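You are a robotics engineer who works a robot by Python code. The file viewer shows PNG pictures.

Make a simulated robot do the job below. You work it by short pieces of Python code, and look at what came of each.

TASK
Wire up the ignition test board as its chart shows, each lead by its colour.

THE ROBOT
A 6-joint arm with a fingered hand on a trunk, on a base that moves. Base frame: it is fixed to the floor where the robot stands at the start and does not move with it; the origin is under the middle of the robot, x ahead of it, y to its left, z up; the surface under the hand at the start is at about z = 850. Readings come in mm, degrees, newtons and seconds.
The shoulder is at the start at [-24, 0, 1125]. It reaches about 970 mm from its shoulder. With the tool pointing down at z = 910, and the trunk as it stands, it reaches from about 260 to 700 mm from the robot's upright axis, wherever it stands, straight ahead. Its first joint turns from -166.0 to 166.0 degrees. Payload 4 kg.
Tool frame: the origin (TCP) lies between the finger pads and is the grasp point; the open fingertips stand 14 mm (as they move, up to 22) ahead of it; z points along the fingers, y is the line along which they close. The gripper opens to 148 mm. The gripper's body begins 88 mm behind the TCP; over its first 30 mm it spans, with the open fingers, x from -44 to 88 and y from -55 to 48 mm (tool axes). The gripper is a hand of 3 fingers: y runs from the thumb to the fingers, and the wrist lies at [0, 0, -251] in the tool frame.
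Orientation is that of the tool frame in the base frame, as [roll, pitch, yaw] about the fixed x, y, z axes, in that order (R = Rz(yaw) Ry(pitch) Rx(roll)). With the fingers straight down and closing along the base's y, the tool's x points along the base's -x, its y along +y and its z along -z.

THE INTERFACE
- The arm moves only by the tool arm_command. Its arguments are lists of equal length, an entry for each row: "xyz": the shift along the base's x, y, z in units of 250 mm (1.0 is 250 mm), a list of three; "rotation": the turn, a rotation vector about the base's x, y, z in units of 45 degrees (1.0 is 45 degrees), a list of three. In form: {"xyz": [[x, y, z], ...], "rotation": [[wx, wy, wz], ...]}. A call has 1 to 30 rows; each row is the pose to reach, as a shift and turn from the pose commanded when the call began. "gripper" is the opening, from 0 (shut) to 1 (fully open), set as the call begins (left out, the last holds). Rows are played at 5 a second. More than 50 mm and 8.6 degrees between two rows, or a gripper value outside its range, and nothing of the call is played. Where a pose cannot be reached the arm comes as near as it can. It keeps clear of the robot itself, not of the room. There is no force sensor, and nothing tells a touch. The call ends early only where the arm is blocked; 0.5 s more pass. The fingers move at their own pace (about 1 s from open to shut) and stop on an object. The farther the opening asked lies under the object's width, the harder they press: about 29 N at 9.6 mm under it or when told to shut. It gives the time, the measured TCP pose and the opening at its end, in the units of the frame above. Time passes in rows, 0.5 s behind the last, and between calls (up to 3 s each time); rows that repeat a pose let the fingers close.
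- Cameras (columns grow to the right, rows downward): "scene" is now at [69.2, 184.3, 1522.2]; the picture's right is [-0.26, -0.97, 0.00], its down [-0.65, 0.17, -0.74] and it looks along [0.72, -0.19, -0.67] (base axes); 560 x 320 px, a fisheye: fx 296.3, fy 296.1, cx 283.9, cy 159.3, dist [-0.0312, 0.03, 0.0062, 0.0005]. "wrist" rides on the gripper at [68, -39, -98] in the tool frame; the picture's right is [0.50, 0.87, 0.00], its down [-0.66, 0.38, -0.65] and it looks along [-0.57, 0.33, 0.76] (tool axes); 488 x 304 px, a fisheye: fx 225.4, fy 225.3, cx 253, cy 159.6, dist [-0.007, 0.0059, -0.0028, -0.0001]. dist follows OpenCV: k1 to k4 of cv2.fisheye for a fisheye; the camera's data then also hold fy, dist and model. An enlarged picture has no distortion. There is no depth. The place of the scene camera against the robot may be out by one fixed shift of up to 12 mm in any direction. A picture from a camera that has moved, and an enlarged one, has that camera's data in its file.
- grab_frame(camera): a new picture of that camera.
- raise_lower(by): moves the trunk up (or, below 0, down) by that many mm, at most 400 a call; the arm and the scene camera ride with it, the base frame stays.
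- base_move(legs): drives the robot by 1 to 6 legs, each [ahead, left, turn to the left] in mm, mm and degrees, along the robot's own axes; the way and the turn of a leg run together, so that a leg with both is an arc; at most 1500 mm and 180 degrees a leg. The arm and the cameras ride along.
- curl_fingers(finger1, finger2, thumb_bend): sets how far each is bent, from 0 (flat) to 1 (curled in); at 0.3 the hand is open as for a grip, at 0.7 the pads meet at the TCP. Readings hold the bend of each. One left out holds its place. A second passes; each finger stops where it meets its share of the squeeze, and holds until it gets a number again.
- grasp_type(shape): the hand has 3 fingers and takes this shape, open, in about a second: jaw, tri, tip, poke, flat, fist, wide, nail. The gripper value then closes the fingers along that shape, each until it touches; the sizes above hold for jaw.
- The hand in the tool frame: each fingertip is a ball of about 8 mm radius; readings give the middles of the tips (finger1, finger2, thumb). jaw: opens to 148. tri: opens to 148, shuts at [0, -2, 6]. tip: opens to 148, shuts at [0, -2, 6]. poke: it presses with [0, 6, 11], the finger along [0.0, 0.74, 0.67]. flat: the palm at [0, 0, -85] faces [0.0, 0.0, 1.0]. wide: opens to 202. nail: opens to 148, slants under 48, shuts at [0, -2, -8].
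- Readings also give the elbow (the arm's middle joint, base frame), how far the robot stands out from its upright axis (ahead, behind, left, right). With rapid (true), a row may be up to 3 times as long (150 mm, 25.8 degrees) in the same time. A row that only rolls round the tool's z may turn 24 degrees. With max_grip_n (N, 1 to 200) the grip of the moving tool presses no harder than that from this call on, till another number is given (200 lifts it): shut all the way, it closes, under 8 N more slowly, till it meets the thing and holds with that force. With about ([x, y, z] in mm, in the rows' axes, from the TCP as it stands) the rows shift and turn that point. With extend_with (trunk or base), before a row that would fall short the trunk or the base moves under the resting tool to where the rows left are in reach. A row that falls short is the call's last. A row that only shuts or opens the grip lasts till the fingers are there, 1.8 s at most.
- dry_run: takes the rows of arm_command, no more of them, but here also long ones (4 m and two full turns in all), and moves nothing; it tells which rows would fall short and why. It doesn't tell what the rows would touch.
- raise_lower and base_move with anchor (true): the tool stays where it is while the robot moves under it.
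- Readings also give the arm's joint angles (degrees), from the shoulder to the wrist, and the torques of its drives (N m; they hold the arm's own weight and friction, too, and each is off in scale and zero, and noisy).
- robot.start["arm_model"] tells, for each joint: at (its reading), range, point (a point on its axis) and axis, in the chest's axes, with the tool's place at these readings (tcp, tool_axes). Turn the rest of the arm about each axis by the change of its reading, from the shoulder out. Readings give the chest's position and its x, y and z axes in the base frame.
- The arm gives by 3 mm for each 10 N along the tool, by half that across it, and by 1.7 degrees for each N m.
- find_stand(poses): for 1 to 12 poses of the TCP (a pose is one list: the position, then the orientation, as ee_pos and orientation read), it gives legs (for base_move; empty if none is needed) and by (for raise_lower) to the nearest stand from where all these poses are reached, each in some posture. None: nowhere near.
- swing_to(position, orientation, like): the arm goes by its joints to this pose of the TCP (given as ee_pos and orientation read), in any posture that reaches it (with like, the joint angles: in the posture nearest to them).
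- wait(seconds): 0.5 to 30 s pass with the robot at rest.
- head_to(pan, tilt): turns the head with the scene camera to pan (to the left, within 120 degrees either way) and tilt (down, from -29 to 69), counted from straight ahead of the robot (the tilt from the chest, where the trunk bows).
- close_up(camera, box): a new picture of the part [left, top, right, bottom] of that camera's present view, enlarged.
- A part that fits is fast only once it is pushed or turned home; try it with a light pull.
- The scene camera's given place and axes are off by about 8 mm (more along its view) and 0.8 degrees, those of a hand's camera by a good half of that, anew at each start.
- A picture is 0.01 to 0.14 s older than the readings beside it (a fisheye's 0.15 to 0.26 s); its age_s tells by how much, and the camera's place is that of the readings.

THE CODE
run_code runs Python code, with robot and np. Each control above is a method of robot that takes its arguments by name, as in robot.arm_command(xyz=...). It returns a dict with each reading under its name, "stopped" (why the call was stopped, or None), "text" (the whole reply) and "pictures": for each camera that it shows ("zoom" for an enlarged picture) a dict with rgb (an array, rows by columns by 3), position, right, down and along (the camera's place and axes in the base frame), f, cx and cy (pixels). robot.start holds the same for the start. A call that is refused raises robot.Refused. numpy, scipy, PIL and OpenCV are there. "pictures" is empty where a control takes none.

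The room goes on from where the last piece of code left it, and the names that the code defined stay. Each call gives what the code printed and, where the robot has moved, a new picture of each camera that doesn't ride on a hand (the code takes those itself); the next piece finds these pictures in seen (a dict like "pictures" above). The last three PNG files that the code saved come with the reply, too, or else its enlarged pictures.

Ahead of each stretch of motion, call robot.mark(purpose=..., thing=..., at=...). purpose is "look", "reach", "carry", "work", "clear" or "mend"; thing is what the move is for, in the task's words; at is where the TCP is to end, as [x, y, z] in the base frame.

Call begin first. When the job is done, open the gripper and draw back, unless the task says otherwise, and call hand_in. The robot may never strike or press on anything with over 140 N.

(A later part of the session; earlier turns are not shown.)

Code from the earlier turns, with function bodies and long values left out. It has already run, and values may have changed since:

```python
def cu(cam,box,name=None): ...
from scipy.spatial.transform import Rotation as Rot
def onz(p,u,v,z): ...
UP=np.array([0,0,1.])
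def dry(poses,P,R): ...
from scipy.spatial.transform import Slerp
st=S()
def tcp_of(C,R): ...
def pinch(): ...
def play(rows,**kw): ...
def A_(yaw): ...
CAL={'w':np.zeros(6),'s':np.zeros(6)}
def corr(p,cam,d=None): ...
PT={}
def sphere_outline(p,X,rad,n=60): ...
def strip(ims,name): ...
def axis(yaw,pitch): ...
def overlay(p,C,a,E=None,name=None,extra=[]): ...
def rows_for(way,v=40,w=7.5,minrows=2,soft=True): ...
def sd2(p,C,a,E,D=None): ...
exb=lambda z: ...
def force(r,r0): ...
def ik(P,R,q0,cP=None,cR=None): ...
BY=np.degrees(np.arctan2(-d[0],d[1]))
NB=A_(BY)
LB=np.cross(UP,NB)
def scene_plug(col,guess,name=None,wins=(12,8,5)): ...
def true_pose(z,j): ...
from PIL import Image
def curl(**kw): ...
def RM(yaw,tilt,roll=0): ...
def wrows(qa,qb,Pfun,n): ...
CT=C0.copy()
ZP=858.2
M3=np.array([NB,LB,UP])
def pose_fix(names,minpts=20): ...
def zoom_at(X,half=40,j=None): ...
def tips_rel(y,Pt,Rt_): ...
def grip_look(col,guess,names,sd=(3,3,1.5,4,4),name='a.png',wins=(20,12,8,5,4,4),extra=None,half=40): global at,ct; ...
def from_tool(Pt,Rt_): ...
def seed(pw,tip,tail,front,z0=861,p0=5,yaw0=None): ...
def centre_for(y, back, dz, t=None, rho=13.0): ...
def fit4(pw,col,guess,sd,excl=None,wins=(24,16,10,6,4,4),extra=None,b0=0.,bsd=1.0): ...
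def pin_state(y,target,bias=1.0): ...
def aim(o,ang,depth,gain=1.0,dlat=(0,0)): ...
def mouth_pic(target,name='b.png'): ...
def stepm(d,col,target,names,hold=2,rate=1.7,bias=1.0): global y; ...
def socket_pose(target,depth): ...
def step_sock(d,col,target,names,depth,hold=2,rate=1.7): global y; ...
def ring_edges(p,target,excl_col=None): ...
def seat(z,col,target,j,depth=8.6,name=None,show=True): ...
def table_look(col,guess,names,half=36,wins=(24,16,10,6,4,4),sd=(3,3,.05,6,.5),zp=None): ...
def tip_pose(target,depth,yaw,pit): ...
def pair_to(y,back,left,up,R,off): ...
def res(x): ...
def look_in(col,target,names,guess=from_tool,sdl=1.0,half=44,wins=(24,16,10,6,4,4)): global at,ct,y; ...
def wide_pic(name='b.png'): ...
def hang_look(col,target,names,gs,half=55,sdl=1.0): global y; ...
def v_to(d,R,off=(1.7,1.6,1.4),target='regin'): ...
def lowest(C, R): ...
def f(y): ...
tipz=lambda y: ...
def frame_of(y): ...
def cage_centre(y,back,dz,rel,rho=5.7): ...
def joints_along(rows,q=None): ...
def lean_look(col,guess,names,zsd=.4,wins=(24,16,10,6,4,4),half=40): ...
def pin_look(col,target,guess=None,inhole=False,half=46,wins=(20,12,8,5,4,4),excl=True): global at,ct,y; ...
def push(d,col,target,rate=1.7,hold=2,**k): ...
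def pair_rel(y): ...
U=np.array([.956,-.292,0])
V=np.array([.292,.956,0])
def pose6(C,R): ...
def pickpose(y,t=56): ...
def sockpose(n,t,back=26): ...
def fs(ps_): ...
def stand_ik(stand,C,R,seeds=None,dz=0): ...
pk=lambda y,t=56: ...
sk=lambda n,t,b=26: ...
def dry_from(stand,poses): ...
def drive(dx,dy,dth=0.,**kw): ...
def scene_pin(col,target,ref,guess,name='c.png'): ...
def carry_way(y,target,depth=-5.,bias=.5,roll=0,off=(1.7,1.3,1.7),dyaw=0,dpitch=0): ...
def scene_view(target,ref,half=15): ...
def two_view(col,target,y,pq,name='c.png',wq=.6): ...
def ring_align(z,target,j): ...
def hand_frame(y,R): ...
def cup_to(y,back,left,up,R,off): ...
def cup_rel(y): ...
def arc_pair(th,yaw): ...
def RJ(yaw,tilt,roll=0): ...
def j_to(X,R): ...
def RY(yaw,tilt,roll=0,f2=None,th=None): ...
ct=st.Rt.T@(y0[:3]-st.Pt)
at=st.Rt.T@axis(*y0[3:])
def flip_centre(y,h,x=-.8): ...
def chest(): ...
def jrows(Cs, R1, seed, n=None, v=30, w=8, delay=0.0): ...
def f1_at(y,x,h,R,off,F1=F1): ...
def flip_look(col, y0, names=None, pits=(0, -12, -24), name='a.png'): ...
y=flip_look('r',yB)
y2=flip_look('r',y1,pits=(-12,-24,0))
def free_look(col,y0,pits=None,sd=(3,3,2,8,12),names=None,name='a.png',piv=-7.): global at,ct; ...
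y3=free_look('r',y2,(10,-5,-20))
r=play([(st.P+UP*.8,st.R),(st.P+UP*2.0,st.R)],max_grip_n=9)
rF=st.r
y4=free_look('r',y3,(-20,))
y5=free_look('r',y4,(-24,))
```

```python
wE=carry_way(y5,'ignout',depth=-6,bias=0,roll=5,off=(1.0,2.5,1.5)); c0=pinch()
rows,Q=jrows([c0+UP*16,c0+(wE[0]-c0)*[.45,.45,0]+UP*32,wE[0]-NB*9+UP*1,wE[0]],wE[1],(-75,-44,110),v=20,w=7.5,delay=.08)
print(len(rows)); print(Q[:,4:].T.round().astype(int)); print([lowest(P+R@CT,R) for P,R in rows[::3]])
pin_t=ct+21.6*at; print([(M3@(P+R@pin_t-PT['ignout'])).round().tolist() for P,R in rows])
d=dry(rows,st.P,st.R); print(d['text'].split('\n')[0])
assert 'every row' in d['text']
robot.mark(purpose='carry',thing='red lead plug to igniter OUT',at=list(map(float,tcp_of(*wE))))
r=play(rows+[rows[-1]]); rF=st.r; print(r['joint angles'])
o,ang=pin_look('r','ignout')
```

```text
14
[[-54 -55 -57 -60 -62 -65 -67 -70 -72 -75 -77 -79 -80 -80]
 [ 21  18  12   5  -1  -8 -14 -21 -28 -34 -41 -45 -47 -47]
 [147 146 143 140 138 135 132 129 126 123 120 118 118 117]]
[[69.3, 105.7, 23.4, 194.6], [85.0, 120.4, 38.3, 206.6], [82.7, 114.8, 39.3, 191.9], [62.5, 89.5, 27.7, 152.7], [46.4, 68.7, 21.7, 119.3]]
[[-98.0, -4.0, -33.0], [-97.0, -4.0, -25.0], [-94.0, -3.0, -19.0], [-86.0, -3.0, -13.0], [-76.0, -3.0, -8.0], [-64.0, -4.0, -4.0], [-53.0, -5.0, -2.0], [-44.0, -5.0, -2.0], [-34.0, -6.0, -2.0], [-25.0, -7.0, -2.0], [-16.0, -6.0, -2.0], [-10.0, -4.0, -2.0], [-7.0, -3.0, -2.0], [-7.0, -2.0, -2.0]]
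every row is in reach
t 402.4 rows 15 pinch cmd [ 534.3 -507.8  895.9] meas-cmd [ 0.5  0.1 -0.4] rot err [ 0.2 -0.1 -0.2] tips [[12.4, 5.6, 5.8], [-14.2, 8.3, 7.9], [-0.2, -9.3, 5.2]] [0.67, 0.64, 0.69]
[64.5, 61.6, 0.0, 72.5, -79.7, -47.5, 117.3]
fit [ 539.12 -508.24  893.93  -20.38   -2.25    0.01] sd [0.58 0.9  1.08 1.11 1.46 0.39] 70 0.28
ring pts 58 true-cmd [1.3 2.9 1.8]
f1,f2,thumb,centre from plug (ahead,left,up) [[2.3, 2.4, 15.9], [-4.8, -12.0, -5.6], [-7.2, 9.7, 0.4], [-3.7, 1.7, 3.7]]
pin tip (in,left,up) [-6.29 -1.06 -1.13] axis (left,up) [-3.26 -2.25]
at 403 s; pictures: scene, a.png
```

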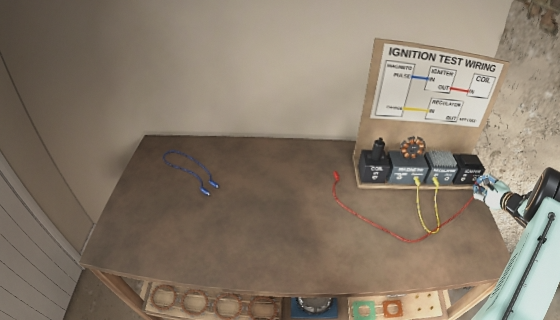

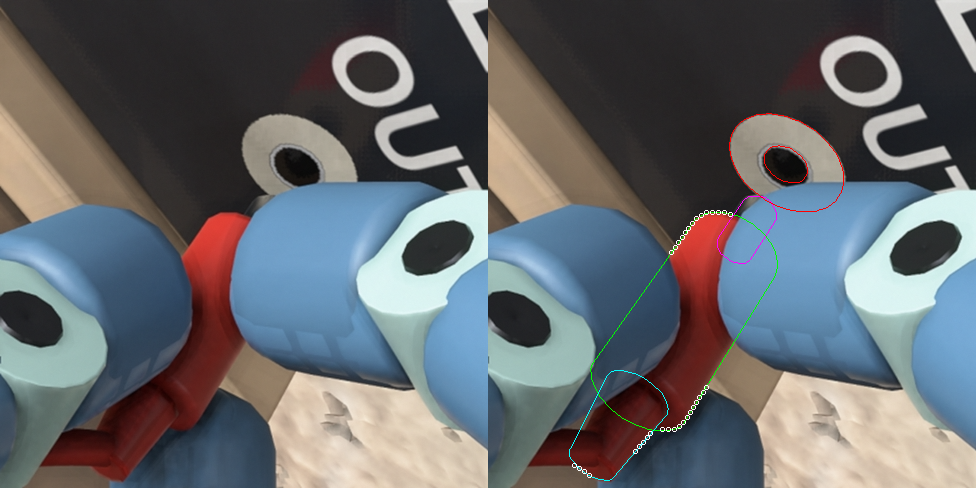

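```python
o=np.array([-5.7,-1.5,-1.5])
w1=aim(o,ang,-1.5); w2=aim(o,ang,4.5)
rows=rows_for([w1],3,3,minrows=2,soft=False); P1,R1=rows[-1]; P2=tcp_of(*w2)
rows+=[(P1+(P2-P1)*s_,R1) for s_ in (.33,.66,1,1,1)]
robot.mark(purpose='work',thing='red lead plug into igniter OUT',at=list(map(float,P2+NB*6)))
r=play(rows); print(force(r,rF))
o,ang=pin_look('r','ignout',inhole=True)
```

```text
t 405.0 rows 8 pinch cmd [ 543.8 -510.7  896.5] meas-cmd [-1.1  1.  -1.2] rot err [0.3 0.  0.1] tips [[12.4, 5.6, 5.8], [-16.0, 8.0, 8.3], [-0.2, -9.3, 5.2]] [0.67, 0.64, 0.69]
[ 5.6 -1.  -0. ]
fit [ 546.64 -511.51  893.48  -15.1     2.68    0.45] sd [0.51 0.65 0.78 1.01 1.48 0.54] 92 0.28
ring pts 37 true-cmd [-0.4  1.7  1.3]
f1,f2,thumb,centre from plug (ahead,left,up) [[3.5, 2.4, 16.3], [-5.6, -12.3, -6.6], [-6.5, 10.0, 1.3], [-3.1, 1.8, 4.4]]
pin tip (in,left,up) [1.88 0.02 0.28] axis (left,up) [2.02 2.68]
at 405 s; pictures: scene, a.png
```

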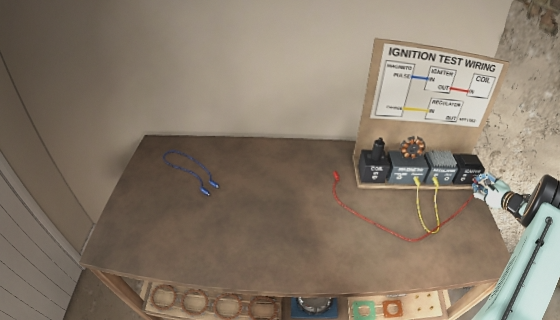

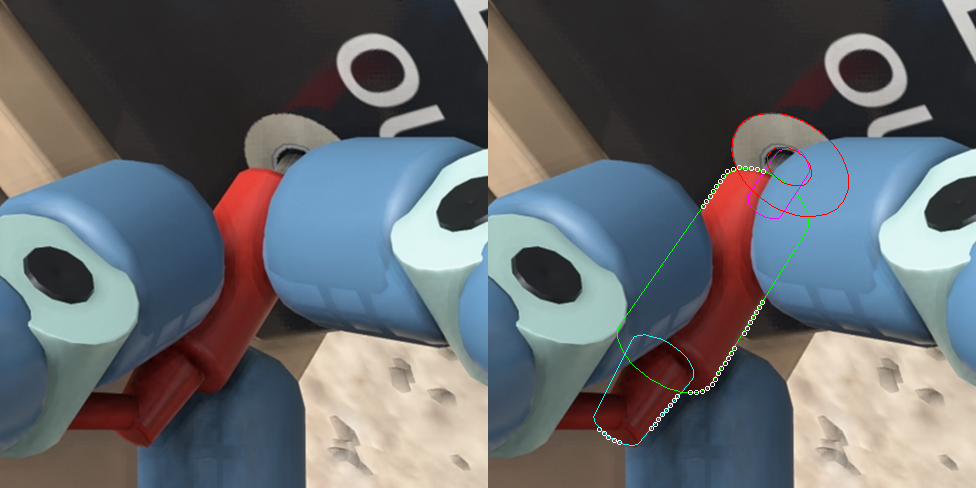

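```python
o,ang=push((5,0,.3),'r','ignout',rate=2.5)
```

```text
t 406.3 rows 5 pinch cmd [ 548.5 -512.1  896.8] meas-cmd [-1.   1.9  0.3] rot err [0.4 0.1 0. ] tips [[12.4, 5.6, 5.8], [-15.5, 6.2, 6.4], [0.0, -8.8, 5.4]] [0.67, 0.65, 0.69]
force [ 6.1 -0.6 -0.3] lag [-1.5  1.5  0.3]
fit [ 547.82 -511.88  892.29  -14.41    6.72    0.52] sd [0.79 1.12 1.4  1.52 2.66 0.78] 102 0.22
ring pts 30 true-cmd [-1.1  2.4  2. ]
f1,f2,thumb,centre from plug (ahead,left,up) [[8.0, 2.9, 17.9], [-4.7, -9.9, -3.4], [-2.5, 10.3, 3.9], [0.6, 2.4, 6.5]]
pin tip (in,left,up) [2.98 0.26 0.6 ] axis (left,up) [2.71 6.72]
at 406 s; pictures: scene, a.png
```

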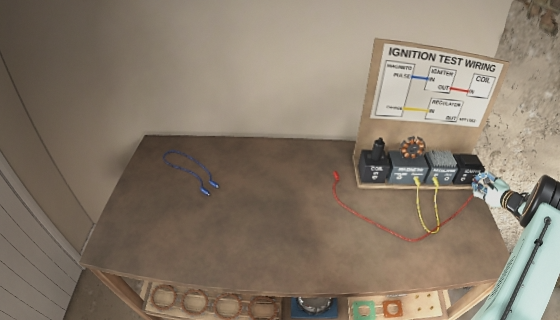

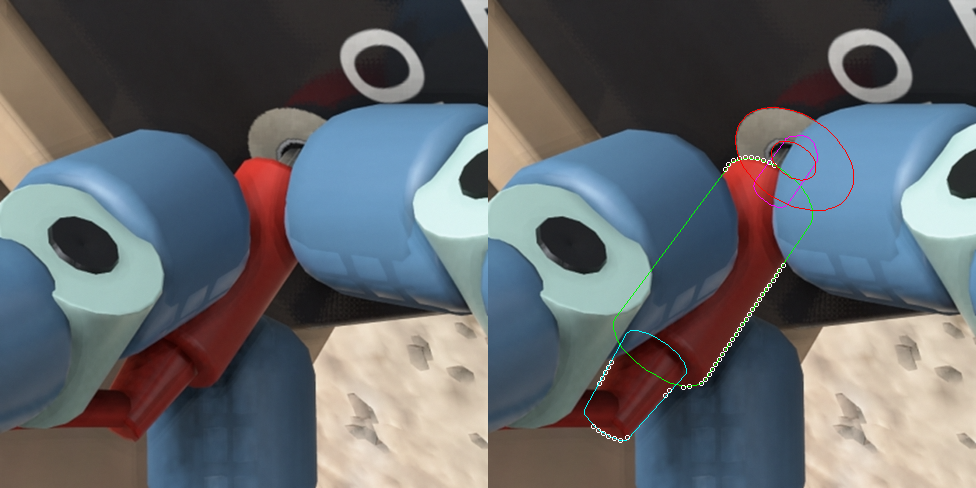

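```python
P=st.P+M3.T@np.array([3.2,0,1.0]); 
r=play([(st.P+(P-st.P)*s_,st.R) for s_ in (.1,.3,.55,.8,1,1)],max_grip_n=18); print(force(r,rF))
o,ang=pin_look('r','ignout',inhole=True)
```

```text
t 408.0 rows 6 pinch cmd [ 551.6 -513.1  897.8] meas-cmd [-0.9  1.  -1.4] rot err [0.3 0.2 0.1] tips [[12.4, 5.6, 5.8], [-16.4, 7.1, 7.3], [0.4, -8.1, 4.5]] [0.67, 0.64, 0.69]
[ 5.2 -1.6  0.8]
fit [ 549.01 -512.48  893.51  -14.68    2.21    0.93] sd [0.49 0.72 0.84 1.15 1.99 0.5 ] 86 0.11
ring pts 25 true-cmd [-0.8  3.3  0.9]
f1,f2,thumb,centre from plug (ahead,left,up) [[8.7, 4.0, 17.0], [-1.5, -10.1, -6.0], [-1.1, 10.8, 3.3], [2.2, 3.5, 5.1]]
pin tip (in,left,up) [ 4.44 -0.06  0.13] axis (left,up) [2.44 2.21]
at 408 s; pictures: scene, a.png
```

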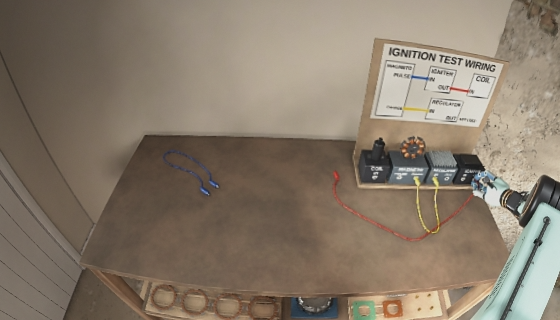

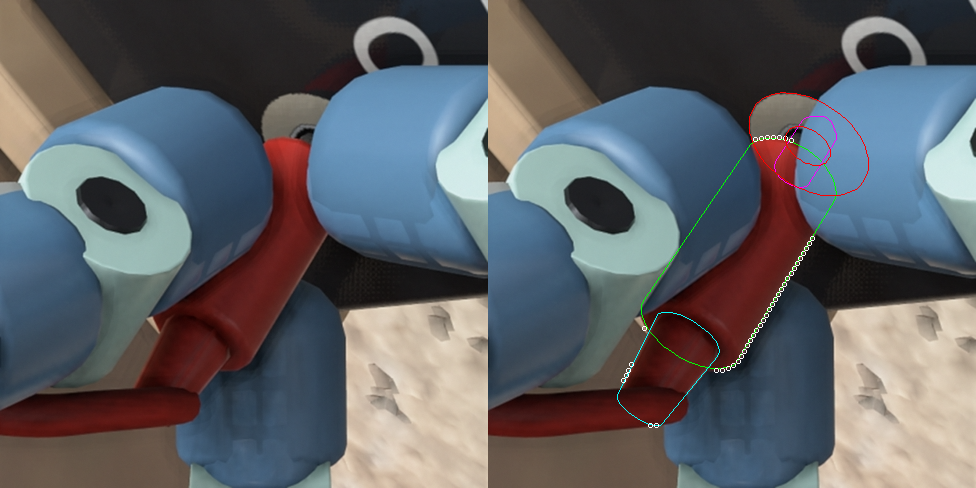

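```python
PAIR=np.array([-3.7,-2.1,6.])
yg=tip_pose('ignout',4.2,1,5); R=RM(BY,69,13); c=cup_to(yg,16,0,-1.0,R,(1.0,2.6,1.5)); c0=pinch(); dd=M3@(c-c0); print(dd,lowest(c,R))
sl=Slerp([0,1],Rot.from_matrix([st.R,R]))
rows=[(tcp_of(c0+M3.T@(dd*np.array(f)),sl(s).as_matrix()),sl(s).as_matrix()) for f,s in (((.08,.3,.0),.02),((.3,.8,.1),.25),((.65,1,.5),.6),((.93,1,.92),.92),((1,1,1),1),((1,1,1),1))]
print(np.array(joints_along(rows))[:,4:7].T)
r=play(rows,gripper=21/148,max_grip_n=200); rF=st.r
o,ang=pin_look('r','ignout',guess=yg,inhole=True,half=50,wins=(36,26,16,10,6,4,4)); d=cup_rel(y)
```

```text
[-18.2  -3.   -5. ] [25.5, 41.2, 4.8, 74.2]
[[-82. -80. -76. -73. -72. -72.]
 [-51. -52. -54. -56. -56. -56.]
 [120. 119. 118. 118. 117. 117.]]
t 409.6 rows 6 pinch cmd [ 533.3 -510.6  892.7] meas-cmd [ 1.2  0.5 -1.2] rot err [-0.1  0.1 -0. ] tips [[16.8, 8.3, 6.1], [-16.1, 8.9, 5.7], [-0.8, -18.0, 6.0]] [0.64, 0.64, 0.64]
fit [ 548.5  -511.7   892.68  -16.07    4.38    0.53] sd [0.45 0.42 0.53 0.5  0.85 0.37] 146 0.39
ring pts 41 true-cmd [2.  2.4 1.9]
f1,f2,thumb,centre from plug (ahead,left,up) [[-4.6, -3.6, 19.6], [-17.5, -14.1, -8.8], [-16.2, 16.1, -2.3], [-12.6, -0.8, 2.9]]
pin tip (in,left,up) [3.68 0.02 0.12] axis (left,up) [1.05 4.38]
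closed pair would be [-14.4  -0.1  -0.8]
at 410 s; pictures: scene, a.png
```

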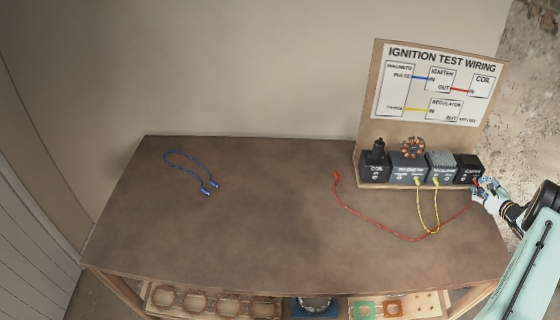

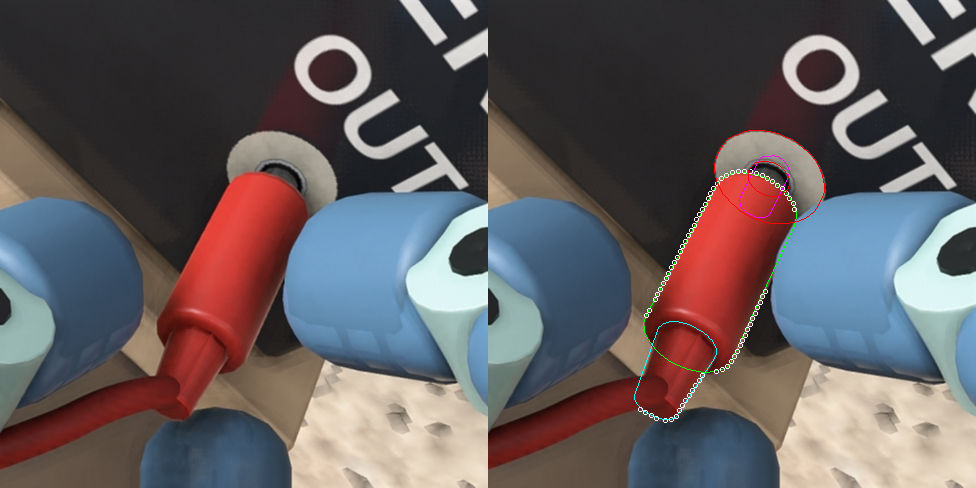

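```python
a,l,u_=frame_of(y); c=pinch()-a*1.2-u_*.3
r=play([(tcp_of(c,st.R),st.R)]); rF=st.r
curl(finger1=.675,finger2=.70,thumb_bend=.70)
o,ang=pin_look('r','ignout',guess=y,inhole=True,half=50)
```

```text
t 412.1 rows 1 pinch cmd [ 532.2 -510.3  892.3] meas-cmd [0.4 0.1 1. ] rot err [-0.2  0.2 -0. ] tips [[16.8, 8.3, 6.1], [-16.1, 8.9, 5.7], [0.4, -18.4, 5.7]] [0.64, 0.64, 0.65]
413.4 [[12.4, 7.1, 6.3], [-7.1, 6.0, 7.7], [0.2, -7.4, 6.1]] [0.67, 0.68, 0.7] force [3.9 0.4 0.3]
fit [ 548.45 -513.14  893.31  -12.08    2.45    0.3 ] sd [0.58 0.56 0.72 1.03 1.66 0.48] 77 0.2
ring pts 55 true-cmd [1.  1.9 1.7]
f1,f2,thumb,centre from plug (ahead,left,up) [[-9.6, -2.2, 14.1], [-15.8, -6.6, -4.0], [-15.9, 8.3, -0.4], [-15.3, 1.2, 1.4]]
pin tip (in,left,up) [4.02 0.13 0.01] axis (left,up) [5.04 2.45]
at 413 s; pictures: scene, a.png
```

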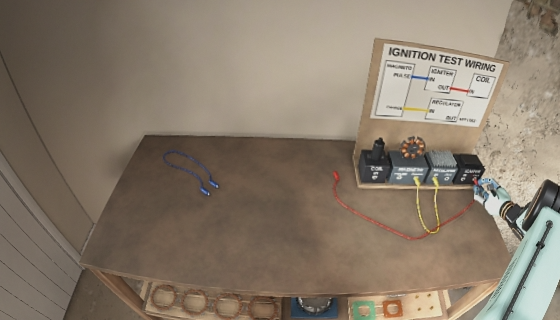

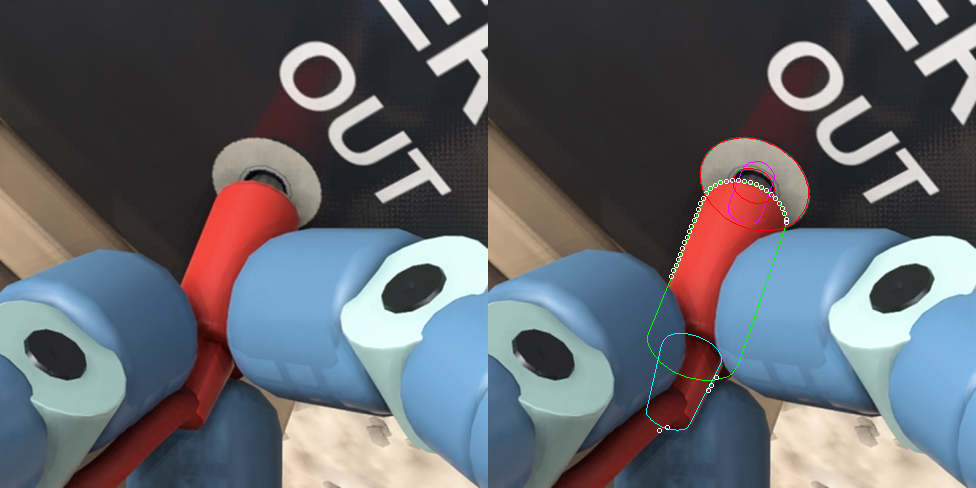

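```python
o,ang=push((7,1.2,0),'r','ignout',half=50)
```

```text
t 415.3 rows 7 pinch cmd [ 539.3 -511.2  892.3] meas-cmd [-3.6  0.9 -0.7] rot err [-0.1  0.3 -0.1] tips [[12.4, 7.1, 6.3], [-8.7, 6.3, 7.6], [-0.2, -7.4, 6.8]] [0.66, 0.68, 0.7]
force [11.6 -0.6  1.1] lag [-3.7 -0.2 -0.7]
fit [ 550.56 -513.76  893.38  -11.87    2.21    0.43] sd [0.54 0.55 0.69 1.08 1.58 0.52] 85 0.25
ring pts 38 true-cmd [-2.9  1.4  1.6]
f1,f2,thumb,centre from plug (ahead,left,up) [[-8.7, -1.6, 13.8], [-15.5, -6.7, -5.6], [-14.5, 8.9, -1.3], [-14.4, 1.8, 1.1]]
pin tip (in,left,up) [ 6.22  0.24 -0.  ] axis (left,up) [5.25 2.21]
at 415 s; pictures: scene, a.png
```

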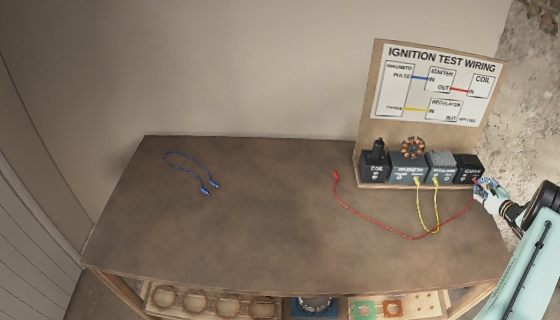

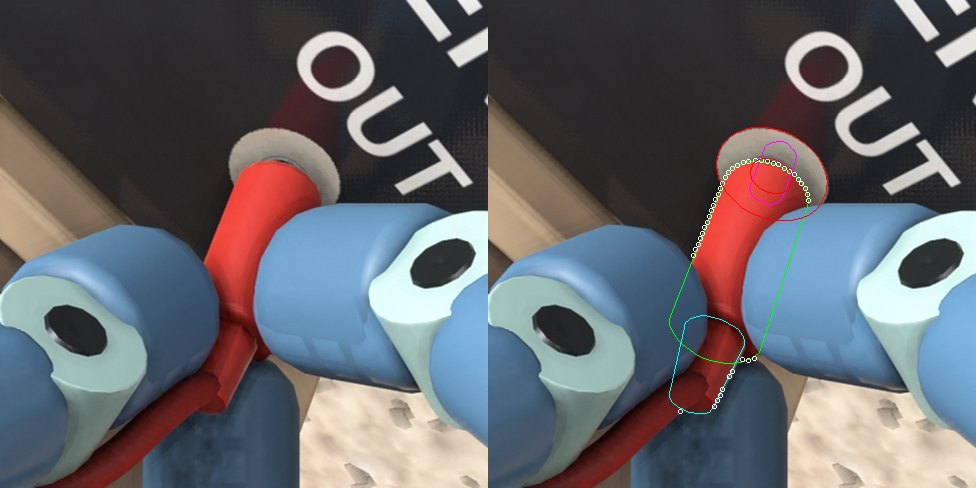

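```python
o,ang=push((4.5,1.5,0.3),'r','ignout',half=50)
```

```text
t 416.8 rows 5 pinch cmd [ 544.  -511.1  892.6] meas-cmd [-4.9  1.2 -0.1] rot err [-0.1  0.3 -0.2] tips [[12.0, 8.0, 7.5], [-9.0, 4.8, 7.4], [-0.3, -8.9, 6.7]] [0.66, 0.68, 0.7]
force [14.4 -2.9  0.4] lag [-5.  -0.3 -0.1]
fit [ 553.86 -513.05  894.03  -16.75    0.14   -0.01] sd [0.54 0.51 0.64 0.73 1.07 0.33] 77 0.24
ring pts 28 true-cmd [-2.6  0.9  1.5]
f1,f2,thumb,centre from plug (ahead,left,up) [[-6.0, -3.8, 12.4], [-13.4, -7.2, -7.2], [-13.6, 8.4, -2.8], [-12.6, -0.0, 0.1]]
pin tip (in,left,up) [ 9.27  0.05 -0.13] axis (left,up) [0.37 0.14]
at 417 s; pictures: scene, a.png
```

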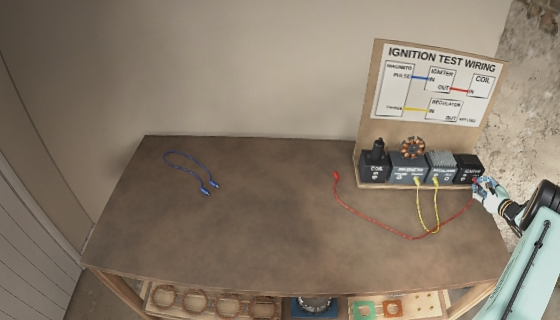

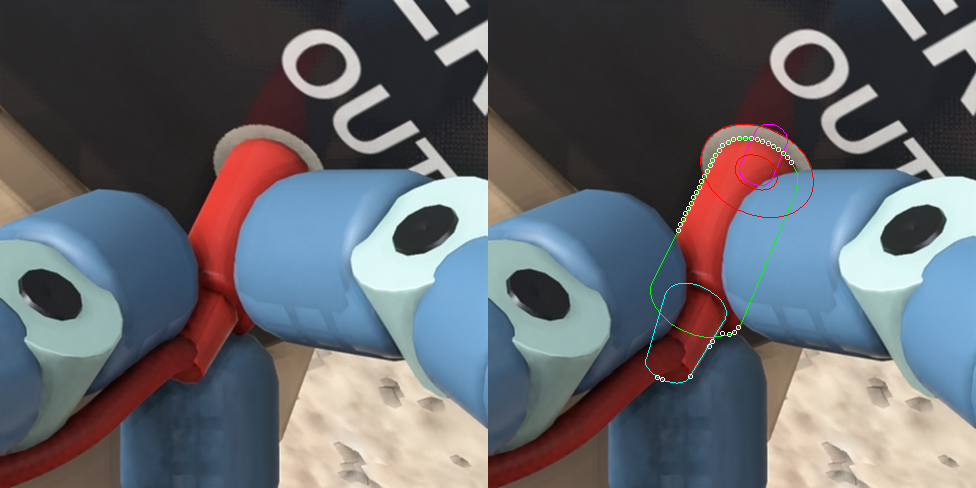

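```python
p0=pinch(); R1=RM(BY-4,58,4); c1=p0-NB*30+UP*28
robot.mark(purpose='clear',thing='red lead plug in igniter OUT',at=list(map(float,tcp_of(c1,R1))))
r=play([(st.P-NB*3,st.R),(st.P-NB*6.5,st.R)])
r=play([(st.P,st.R)]+rows_for([(p0-NB*14+UP*13,st.R),(c1,R1)],12,5)+[(tcp_of(c1,R1),R1)],gripper=30/148)
j=pose_fix(['ignin']); z=zoom_at(PT['ignout']-15*NB,30); x,im=seat(z,'r','ignout',j,name='a.png'); wide_pic()
za=cu('scene',[300,140,500,270],'c.png')
```

```text
t 417.5 rows 2 pinch cmd [ 537.8 -509.2  892.6] meas-cmd [ 0.   1.  -0.9] rot err [-0.1  0.3  0.1] tips [[11.8, 10.3, 6.5], [-7.8, 7.0, 6.6], [-0.2, -6.5, 7.2]] [0.66, 0.68, 0.7]
t 420.2 rows 10 pinch cmd [ 515.3 -502.3  920.6] meas-cmd [ 0.9  0.1 -0.7] rot err [ 0.2 -0.2  0. ] tips [[20.4, 10.1, 5.7], [-20.1, 11.9, 6.5], [0.1, -23.2, 5.4]] [0.62, 0.62, 0.62]
seen [('ignin', 38)]
pose error [ 1.2  -2.2  -0.64  0.08  0.02  0.01] rms 0.23
ignout depth,left,up,yaw,pitch,bias [ 8.78 -0.08  0.03  0.88 -1.79  0.27] ring pts 48
at 420 s; pictures: scene, a.png, b.png, c.png
```

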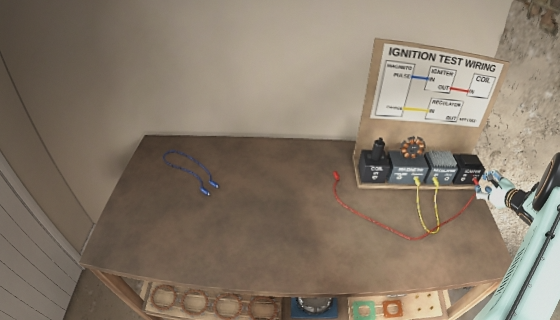

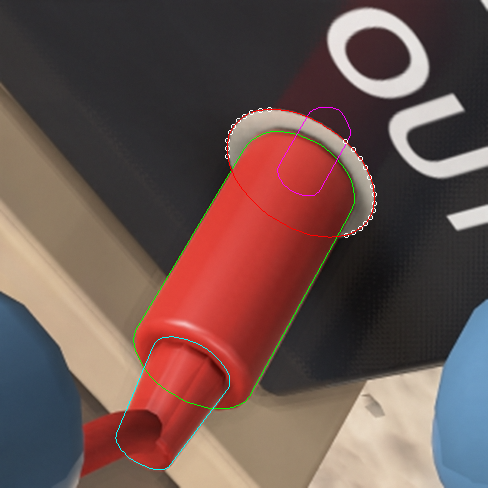

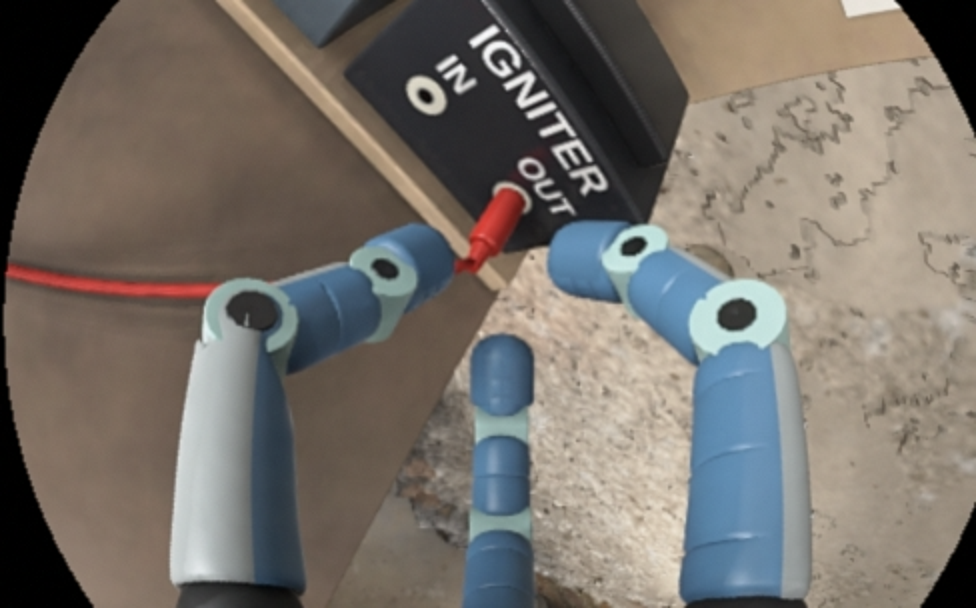

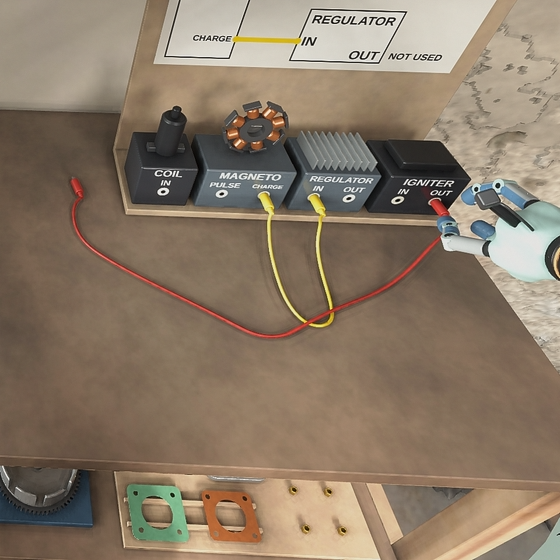

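```python
sc=robot.grab_frame(camera='scene')['pictures']['scene']; X=onz(corr(sc,'s'),336.5,175,858); print(X)
yA=scene_plug('r',np.r_[X[:2],ZP,5,0],'a.png',wins=(30,20,12,8,5))
TF=5.5; Rf=RM(yA[3],TF); cH=flip_centre(yA,36); c0=pinch()
Cs=[c0-NB*55+LB*50+UP*35,PT['charge']-NB*125+UP*75,cH-U*45-V*60+UP*40,cH]
rows,Q=jrows(Cs,Rf,(0,55,0),v=48,w=8); print(len(rows)); print(Q.T.round().astype(int)); print(dry(rows,st.P,st.R)['text'].split('\n')[0])
for t in (5,20,30,36,42): print(t,ik(tcp_of(flip_centre(yA,10),RM(yA[3],t)),RM(yA[3],t),Q[-1])[0].round())
for t in (60,69): print(ik(tcp_of(PT['coil']-NB*28,RM(BY,t)),RM(BY,t),[20,50,0,80,0,-30,20])[0].round())
```

```text
[753.8 -50.  858. ]
scene fit [752.  -48.4 858.2  -3.3   0.3] 0.26
17
[[ 64  63  60  55  49  43  38  32  27  23  19  17  15  14  13  13  13]
 [ 51  42  36  31  27  23  22  21  23  26  31  36  42  48  54  56  57]
 [  0   0   0   0   0   0   0   0   0   0   0   0   0   0   0   0   0]
 [ 86  97 105 110 114 117 117 115 111 104  96  86  76  64  55  51  50]
 [-75 -70 -65 -59 -54 -48 -42 -37 -31 -25 -20 -14  -8  -3   1   3   3]
 [-40 -34 -27 -19 -12  -5   2   9  16  24  31  38  45  52  57  60  60]
 [114 110 106 101  96  91  87  82  77  73  68  63  58  54  50  49  49]]
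every row is in reach
5 [13. 59.  0. 49.  3. 59. 49.]
20 [14. 49.  0. 74. 11. 30. 41.]
30 [15. 46.  0. 85. 32. 14. 20.]
36 [ 15.  45.   0.  90.  80.   9. -28.]
42 [ 16.  45.   0.  95. -48. -13. 100.]
[ 25.  41.   0. 119. -11. -47.  67.]
[ 25.  46.   0. 120. -10. -62.  65.]
at 420 s; pictures: scene, a.png
```

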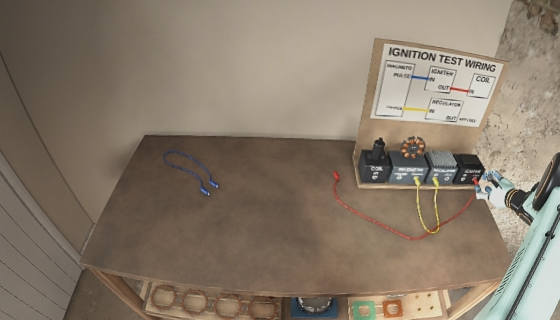

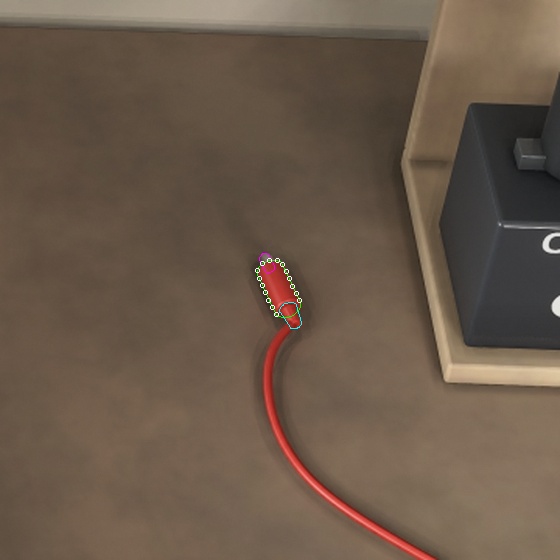

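```python
S_=corr(sc,'s'); 
zq=cu('scene',[340,140,400,200],'a.png'); pq=corr(zq,'s')
print([ (k,round(PT[k]@NB),round(PT[k]@LB)) for k in ('coil','pulse','charge','regin','regout','ignin','ignout')], yA[:3]@NB,yA[:3]@LB)
u0=PT['coil']@NB; v0=PT['coil']@LB; v1=PT['ignout']@LB
OBST={'boxes':((u0,u0+90),(v1-27,v0+42),(800,941)),'tops':((u0+10,u0+85),(v1-15,v0+25),(800,1025)),'chart':((u0+85,u0+110),(v1-40,v0+55),(800,1300)),'plate':((u0-11,u0+110),(v1-40,v0+55),(800,864))}
def hand_pts(r=18):
    S=[]
    for az in (30,150,270):
        e=np.array([np.cos(np.radians(az)),np.sin(np.radians(az)),0])
        S+=[(e*r+[0,0,6],9),(e*(r+14)+[0,0,-18],10),(e*(r+33)+[0,0,-42],12),(e*46+[0,0,-68],12)]
    S+=[(np.array([0,0,-112.]),56),(np.array([68,-39,-104.]),22),(np.array([0,0,-180.]),55),(np.array([0,0,-251.]),80)]
    return np.array([s[0] for s in S]),np.array([s[1] for s in S])
def clearance(rows,r=22):
    X,Rr=hand_pts(r); out=[]
    for P,R in rows:
        W=P+X@R.T; G=np.c_[W@NB,W@LB,W[:,2]]; m=1e9
        for k,b in OBST.items():
            b=np.array(b); m=min(m,(np.linalg.norm(np.maximum(0,np.maximum(b[:,0]-G,G-b[:,1])),axis=1)-Rr).min())
        out.append(round(m))
    return out
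Cs=[c0-NB*55+LB*50+UP*35,PT['charge']-NB*130+UP*70,cH-NB*115-LB*45+UP*55,cH-NB*30+LB*4+UP*22,cH]
rows,Q=jrows(Cs,Rf,(0,55,0),v=48,w=8); print(len(rows),clearance(rows)); print(dry(rows,st.P,st.R)['text'].split('\n')[0])
```

```text
[('coil', 693, 59), ('pulse', 693, -25), ('charge', 693, -85), ('regin', 693, -156), ('regout', 693, -206), ('ignin', 693, -275), ('ignout', 693, -327)] 732.892592009198 175.14978482095813
18 [46, 76, 93, 100, 104, 107, 106, 101, 94, 83, 69, 63, 53, 45, 25, 13, 9, 8]
every row is in reach
at 420 s; pictures: scene, a.png
```

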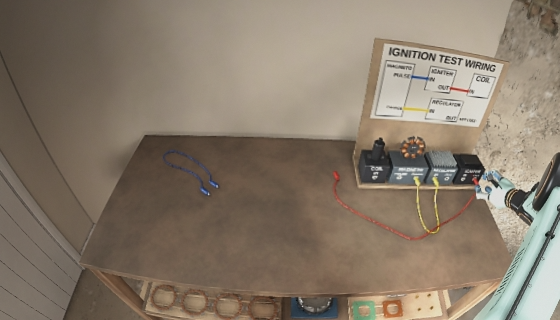

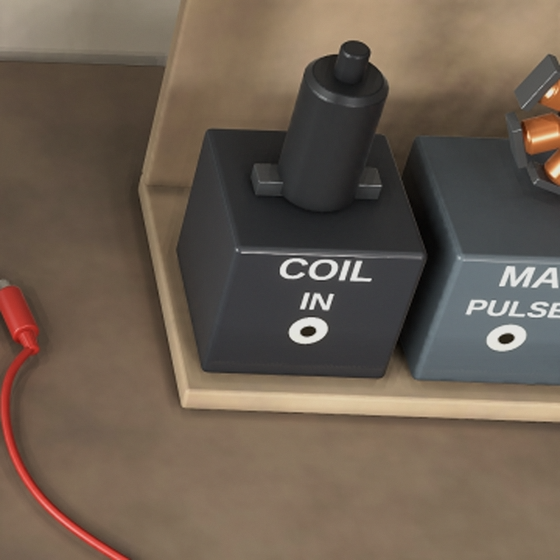

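```python
for uv in ((183,391),(145,186)): X=onz(pq,*uv,864); print(X@NB,X@LB)
robot.mark(purpose='reach',thing='red lead, second plug',at=list(map(float,tcp_of(flip_centre(yA,8),Rf))))
r=play(rows,gripper=18/148,max_grip_n=9); print(r['joint angles'])
curl(finger1=.61); rF=st.r
yB,d=table_look('r',np.r_[yA[:4],0],None,wins=(40,24,16,10,6,4,4))
wide_pic()
```

```text
683.3362616793557 107.91885459612472
818.3986317633189 106.34804936778768
t 424.2 rows 18 pinch cmd [751.2 -48.3 888. ] meas-cmd [-0.3  0.5  0.5] rot err [0.2 0.4 0.1] tips [[15.5, 8.0, 6.7], [-14.4, 8.1, 5.3], [0.1, -17.4, 5.7]] [0.65, 0.66, 0.65]
[13.3, 57.3, 0.0, 49.6, 3.3, 60.7, 48.7]
425.1 [[20.1, 11.9, 6.6], [-14.4, 8.1, 5.3], [0.1, -17.4, 5.7]] [0.61, 0.66, 0.65] force [-1.4  2.   1.7]
true-cmd [-0.6  2.3 -1.3] meas-cmd [-0.6  0.4  0.9]
fit [748.62 -48.04 858.2   -4.1   -0.15   0.75] sd [0.08 0.04 0.05 0.39 0.62 0.22] 163 0.05
f1,f2,thumb,centre from plug (ahead,left,up) [[25.7, 2.4, 30.0], [-5.8, -12.0, 28.3], [-6.5, 17.3, 28.1], [2.4, 2.3, 28.5]]
at 425 s; pictures: scene, a.png, b.png
```

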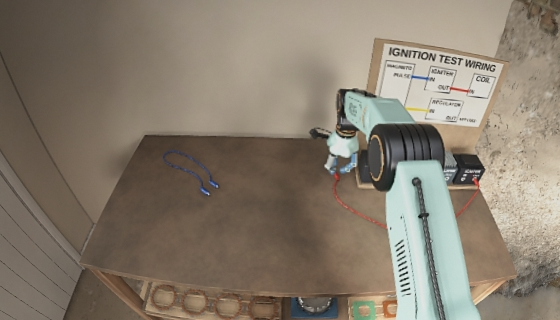

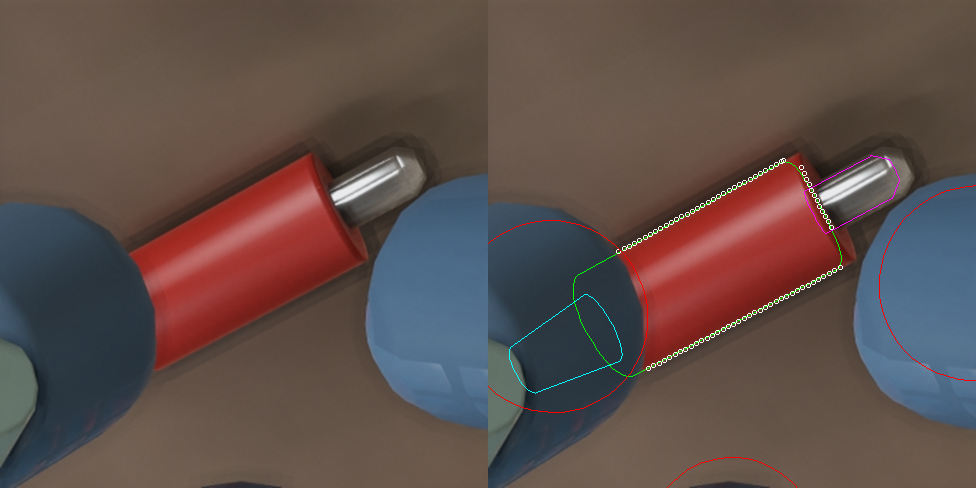

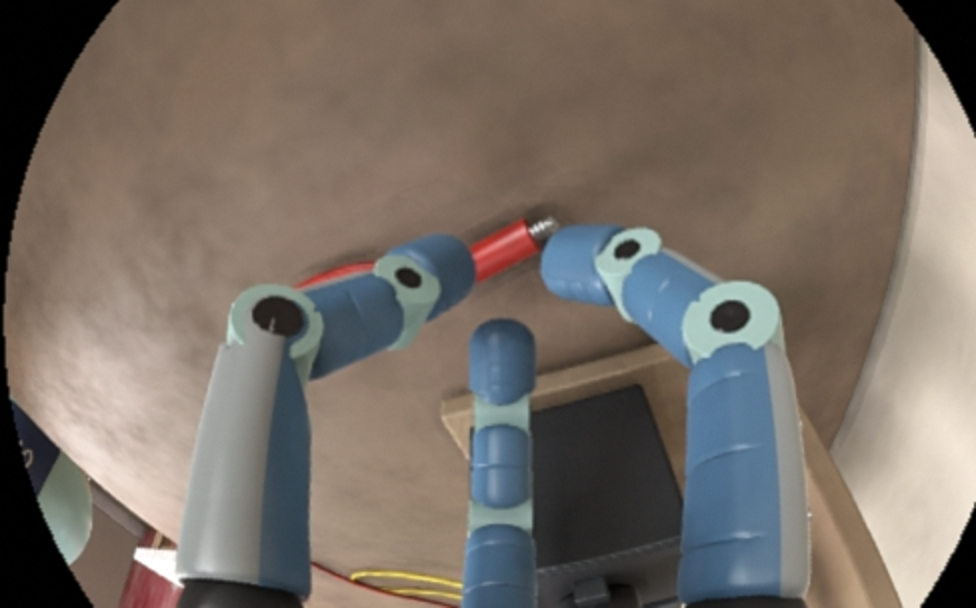

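```python
yB[:3]+=1.6*A_(yB[3]); a,l,u_=frame_of(np.r_[yB[:4],0]); Rf=RM(yB[3],TF,0); off=st.Pt-st.P; off[2]=0; F1=np.array([20.6,11.9,6.3])
w1=f1_at(yB,23.4,20,Rf,off,F1); w2=f1_at(yB,23.4,10.2,Rf,off,F1); print(w2[0])
rows=rows_for([w1],8,5,minrows=3,soft=False); P1=rows[-1][0]; P2=tcp_of(*w2); rows+=[(P1+(P2-P1)*s_,Rf) for s_ in (.35,.62,.83,1,1,1)]
r=play(rows); print(force(r,rF))
y=flip_look('r',yB)
```

```text
[749.8 -50.5 860.2]
t 428.0 rows 12 pinch cmd [749.8 -50.5 860.2] meas-cmd [ 0.6  1.7 -0.2] rot err [ 0.2  0.4 -0.1] tips [[21.0, 11.0, 6.1], [-14.4, 8.1, 5.3], [0.1, -17.4, 5.7]] [0.62, 0.66, 0.65]
[-0.7  0.2  0.1]
true-cmd [0.6 2.6 0.2]
fit [750.37 -47.23 862.27  -2.   -14.28   0.01] sd [0.17 0.24 0.4  0.46 0.76 0.24] 278 0.32
fit [750.37 -47.23 862.28  -1.99 -14.27   0.01] sd [0.16 0.24 0.4  0.46 0.76 0.24] 278 0.31
fit [750.37 -47.22 862.29  -1.99 -14.27   0.  ] sd [0.16 0.24 0.4  0.46 0.76 0.24] 278 0.31
best [750.4 -47.2 862.3  -2.  -14.3]
f1,f2,thumb,centre from plug (ahead,left,up) [[23.6, -0.8, 6.2], [-7.5, -14.8, -3.9], [-6.5, 14.5, -4.0], [1.2, -0.9, -1.6]]
at 428 s; pictures: scene, a.png
```

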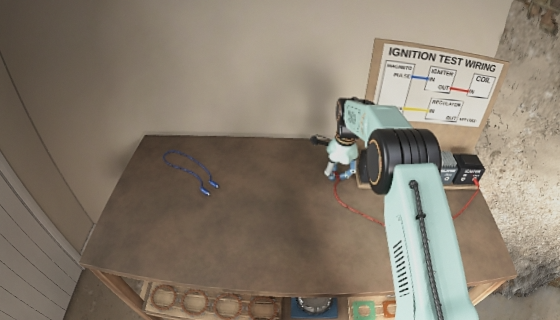

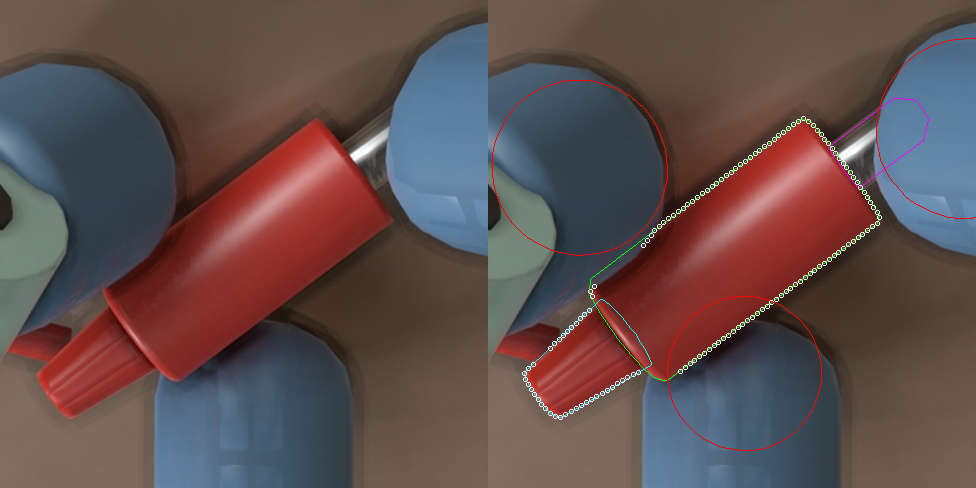

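```python
r=play([(st.P-UP*1.3-a*.3,st.R)]); print(force(r,rF))
curl(finger2=.672,thumb_bend=.672)
y1=flip_look('r',yB,pits=(-14,-24))
```

```text
t 428.9 rows 1 pinch cmd [749.5 -50.5 858.9] meas-cmd [1.1 0.1 0.8] rot err [ 0.2  0.4 -0.1] tips [[21.9, 12.1, 6.3], [-14.4, 8.1, 5.3], [0.1, -17.4, 5.7]] [0.61, 0.66, 0.65]
[ 0.1 -0.3 -2.6]
430.3 [[21.9, 12.1, 6.3], [-11.5, 7.2, 7.0], [-0.5, -13.9, 5.0]] [0.61, 0.67, 0.66] force [ 0.5  1.6 -4.2]
true-cmd [0.1 0.4 0.2]
fit [746.69 -49.68 858.25  -6.87  -1.01   0.02] sd [0.21 0.29 0.46 1.48 2.11 0.24] 160 0.28
fit [746.66 -49.71 858.2   -6.67  -0.73   0.03] sd [0.2  0.27 0.43 1.36 1.94 0.24] 163 0.28
best [746.7 -49.7 858.2  -6.7  -0.7]
f1,f2,thumb,centre from plug (ahead,left,up) [[27.9, 1.5, 3.2], [-2.7, -12.3, -0.7], [-5.0, 11.4, 1.3], [3.0, -0.0, 1.0]]
at 430 s; pictures: scene, a.png
```

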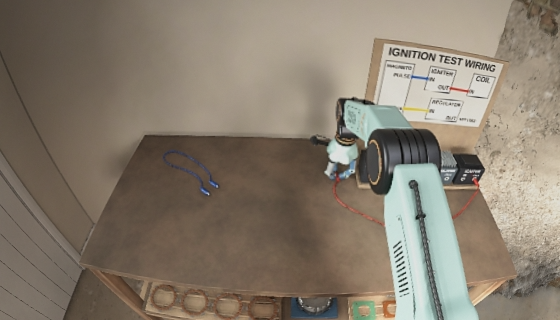

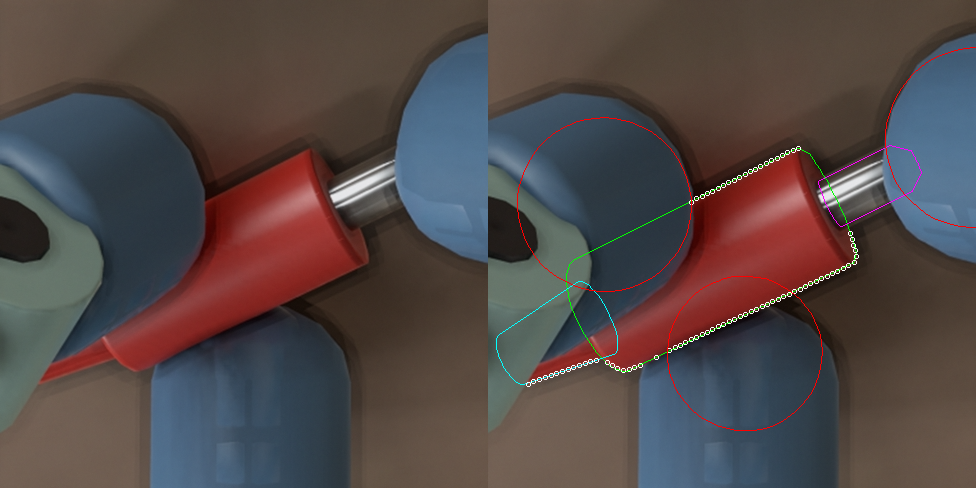

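```python
robot.mark(purpose='mend',thing='red lead, second plug (tip it again)',at=list(map(float,st.P-a*4.5+UP*1.5)))
curl(finger2=.652,thumb_bend=.652)
y1=flip_look('r',y1,pits=(0,))
a,l,u_=frame_of(np.r_[y1[:4],0]); Rf=RM(y1[3]+1,6.5,0); off=st.Pt-st.P; off[2]=0; F1=np.array([21.1,11.7,6.3])
w1=f1_at(y1,25,17.5,Rf,off,F1); w1b=f1_at(y1,22.3,17,Rf,off,F1); w2=f1_at(y1,22.3,10.9,Rf,off,F1); print(w2[0])
rows=[(st.P+UP*3,st.R),(tcp_of(*w1),Rf),(tcp_of(*w1b),Rf),(tcp_of(*w1b)-UP*1,Rf)]; P1=rows[-1][0]; P2=tcp_of(*w2); rows+=[(P1+(P2-P1)*s_,Rf) for s_ in (.4,.75,1,1,1)]
r=play(rows,max_grip_n=1); print(force(r,rF))
y=flip_look('r',y1,pits=(0,-14))
```

```text
431.7 [[21.9, 12.1, 6.3], [-10.2, 7.0, 6.9], [0.5, -15.6, 5.9]] [0.61, 0.67, 0.66] force [ 0.2  0.3 -3. ]
true-cmd [-0.8  1.8 -0.3]
fit [745.88 -47.1  858.07  -3.5    2.13  -0.07] sd [0.21 0.32 0.54 0.61 0.93 0.32] 196 0.2
best [745.9 -47.1 858.1  -3.5   2.1]
f1,f2,thumb,centre from plug (ahead,left,up) [[28.4, -1.1, 1.4], [-2.0, -12.3, -0.8], [-3.8, 12.6, 0.2], [3.4, -1.2, 0.4]]
[744.4 -49.8 860.5]
t 433.6 rows 9 pinch cmd [744.4 -49.8 860.5] meas-cmd [0.3 0.3 1.8] rot err [-0.1  0.4 -0.3] tips [[21.3, 11.7, 5.1], [-12.6, 7.6, 6.6], [0.6, -16.9, 6.0]] [0.61, 0.66, 0.65]
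[-0.4 -0.1 -2. ]
true-cmd [ 1.5  0.8 -0.8]
fit [747.79 -49.01 862.32  -1.45 -15.23   0.37] sd [0.22 0.38 0.61 0.75 1.18 0.44] 262 0.38
fit [747.8  -49.   862.34  -1.45 -15.23   0.36] sd [0.21 0.37 0.6  0.75 1.17 0.44] 262 0.38
best [747.8 -49.  862.3  -1.5 -15.2]
f1,f2,thumb,centre from plug (ahead,left,up) [[21.4, -0.5, 6.7], [-7.6, -13.2, -6.3], [-8.0, 14.6, -5.8], [-0.9, -0.5, -3.0]]
at 434 s; pictures: scene, a.png
```

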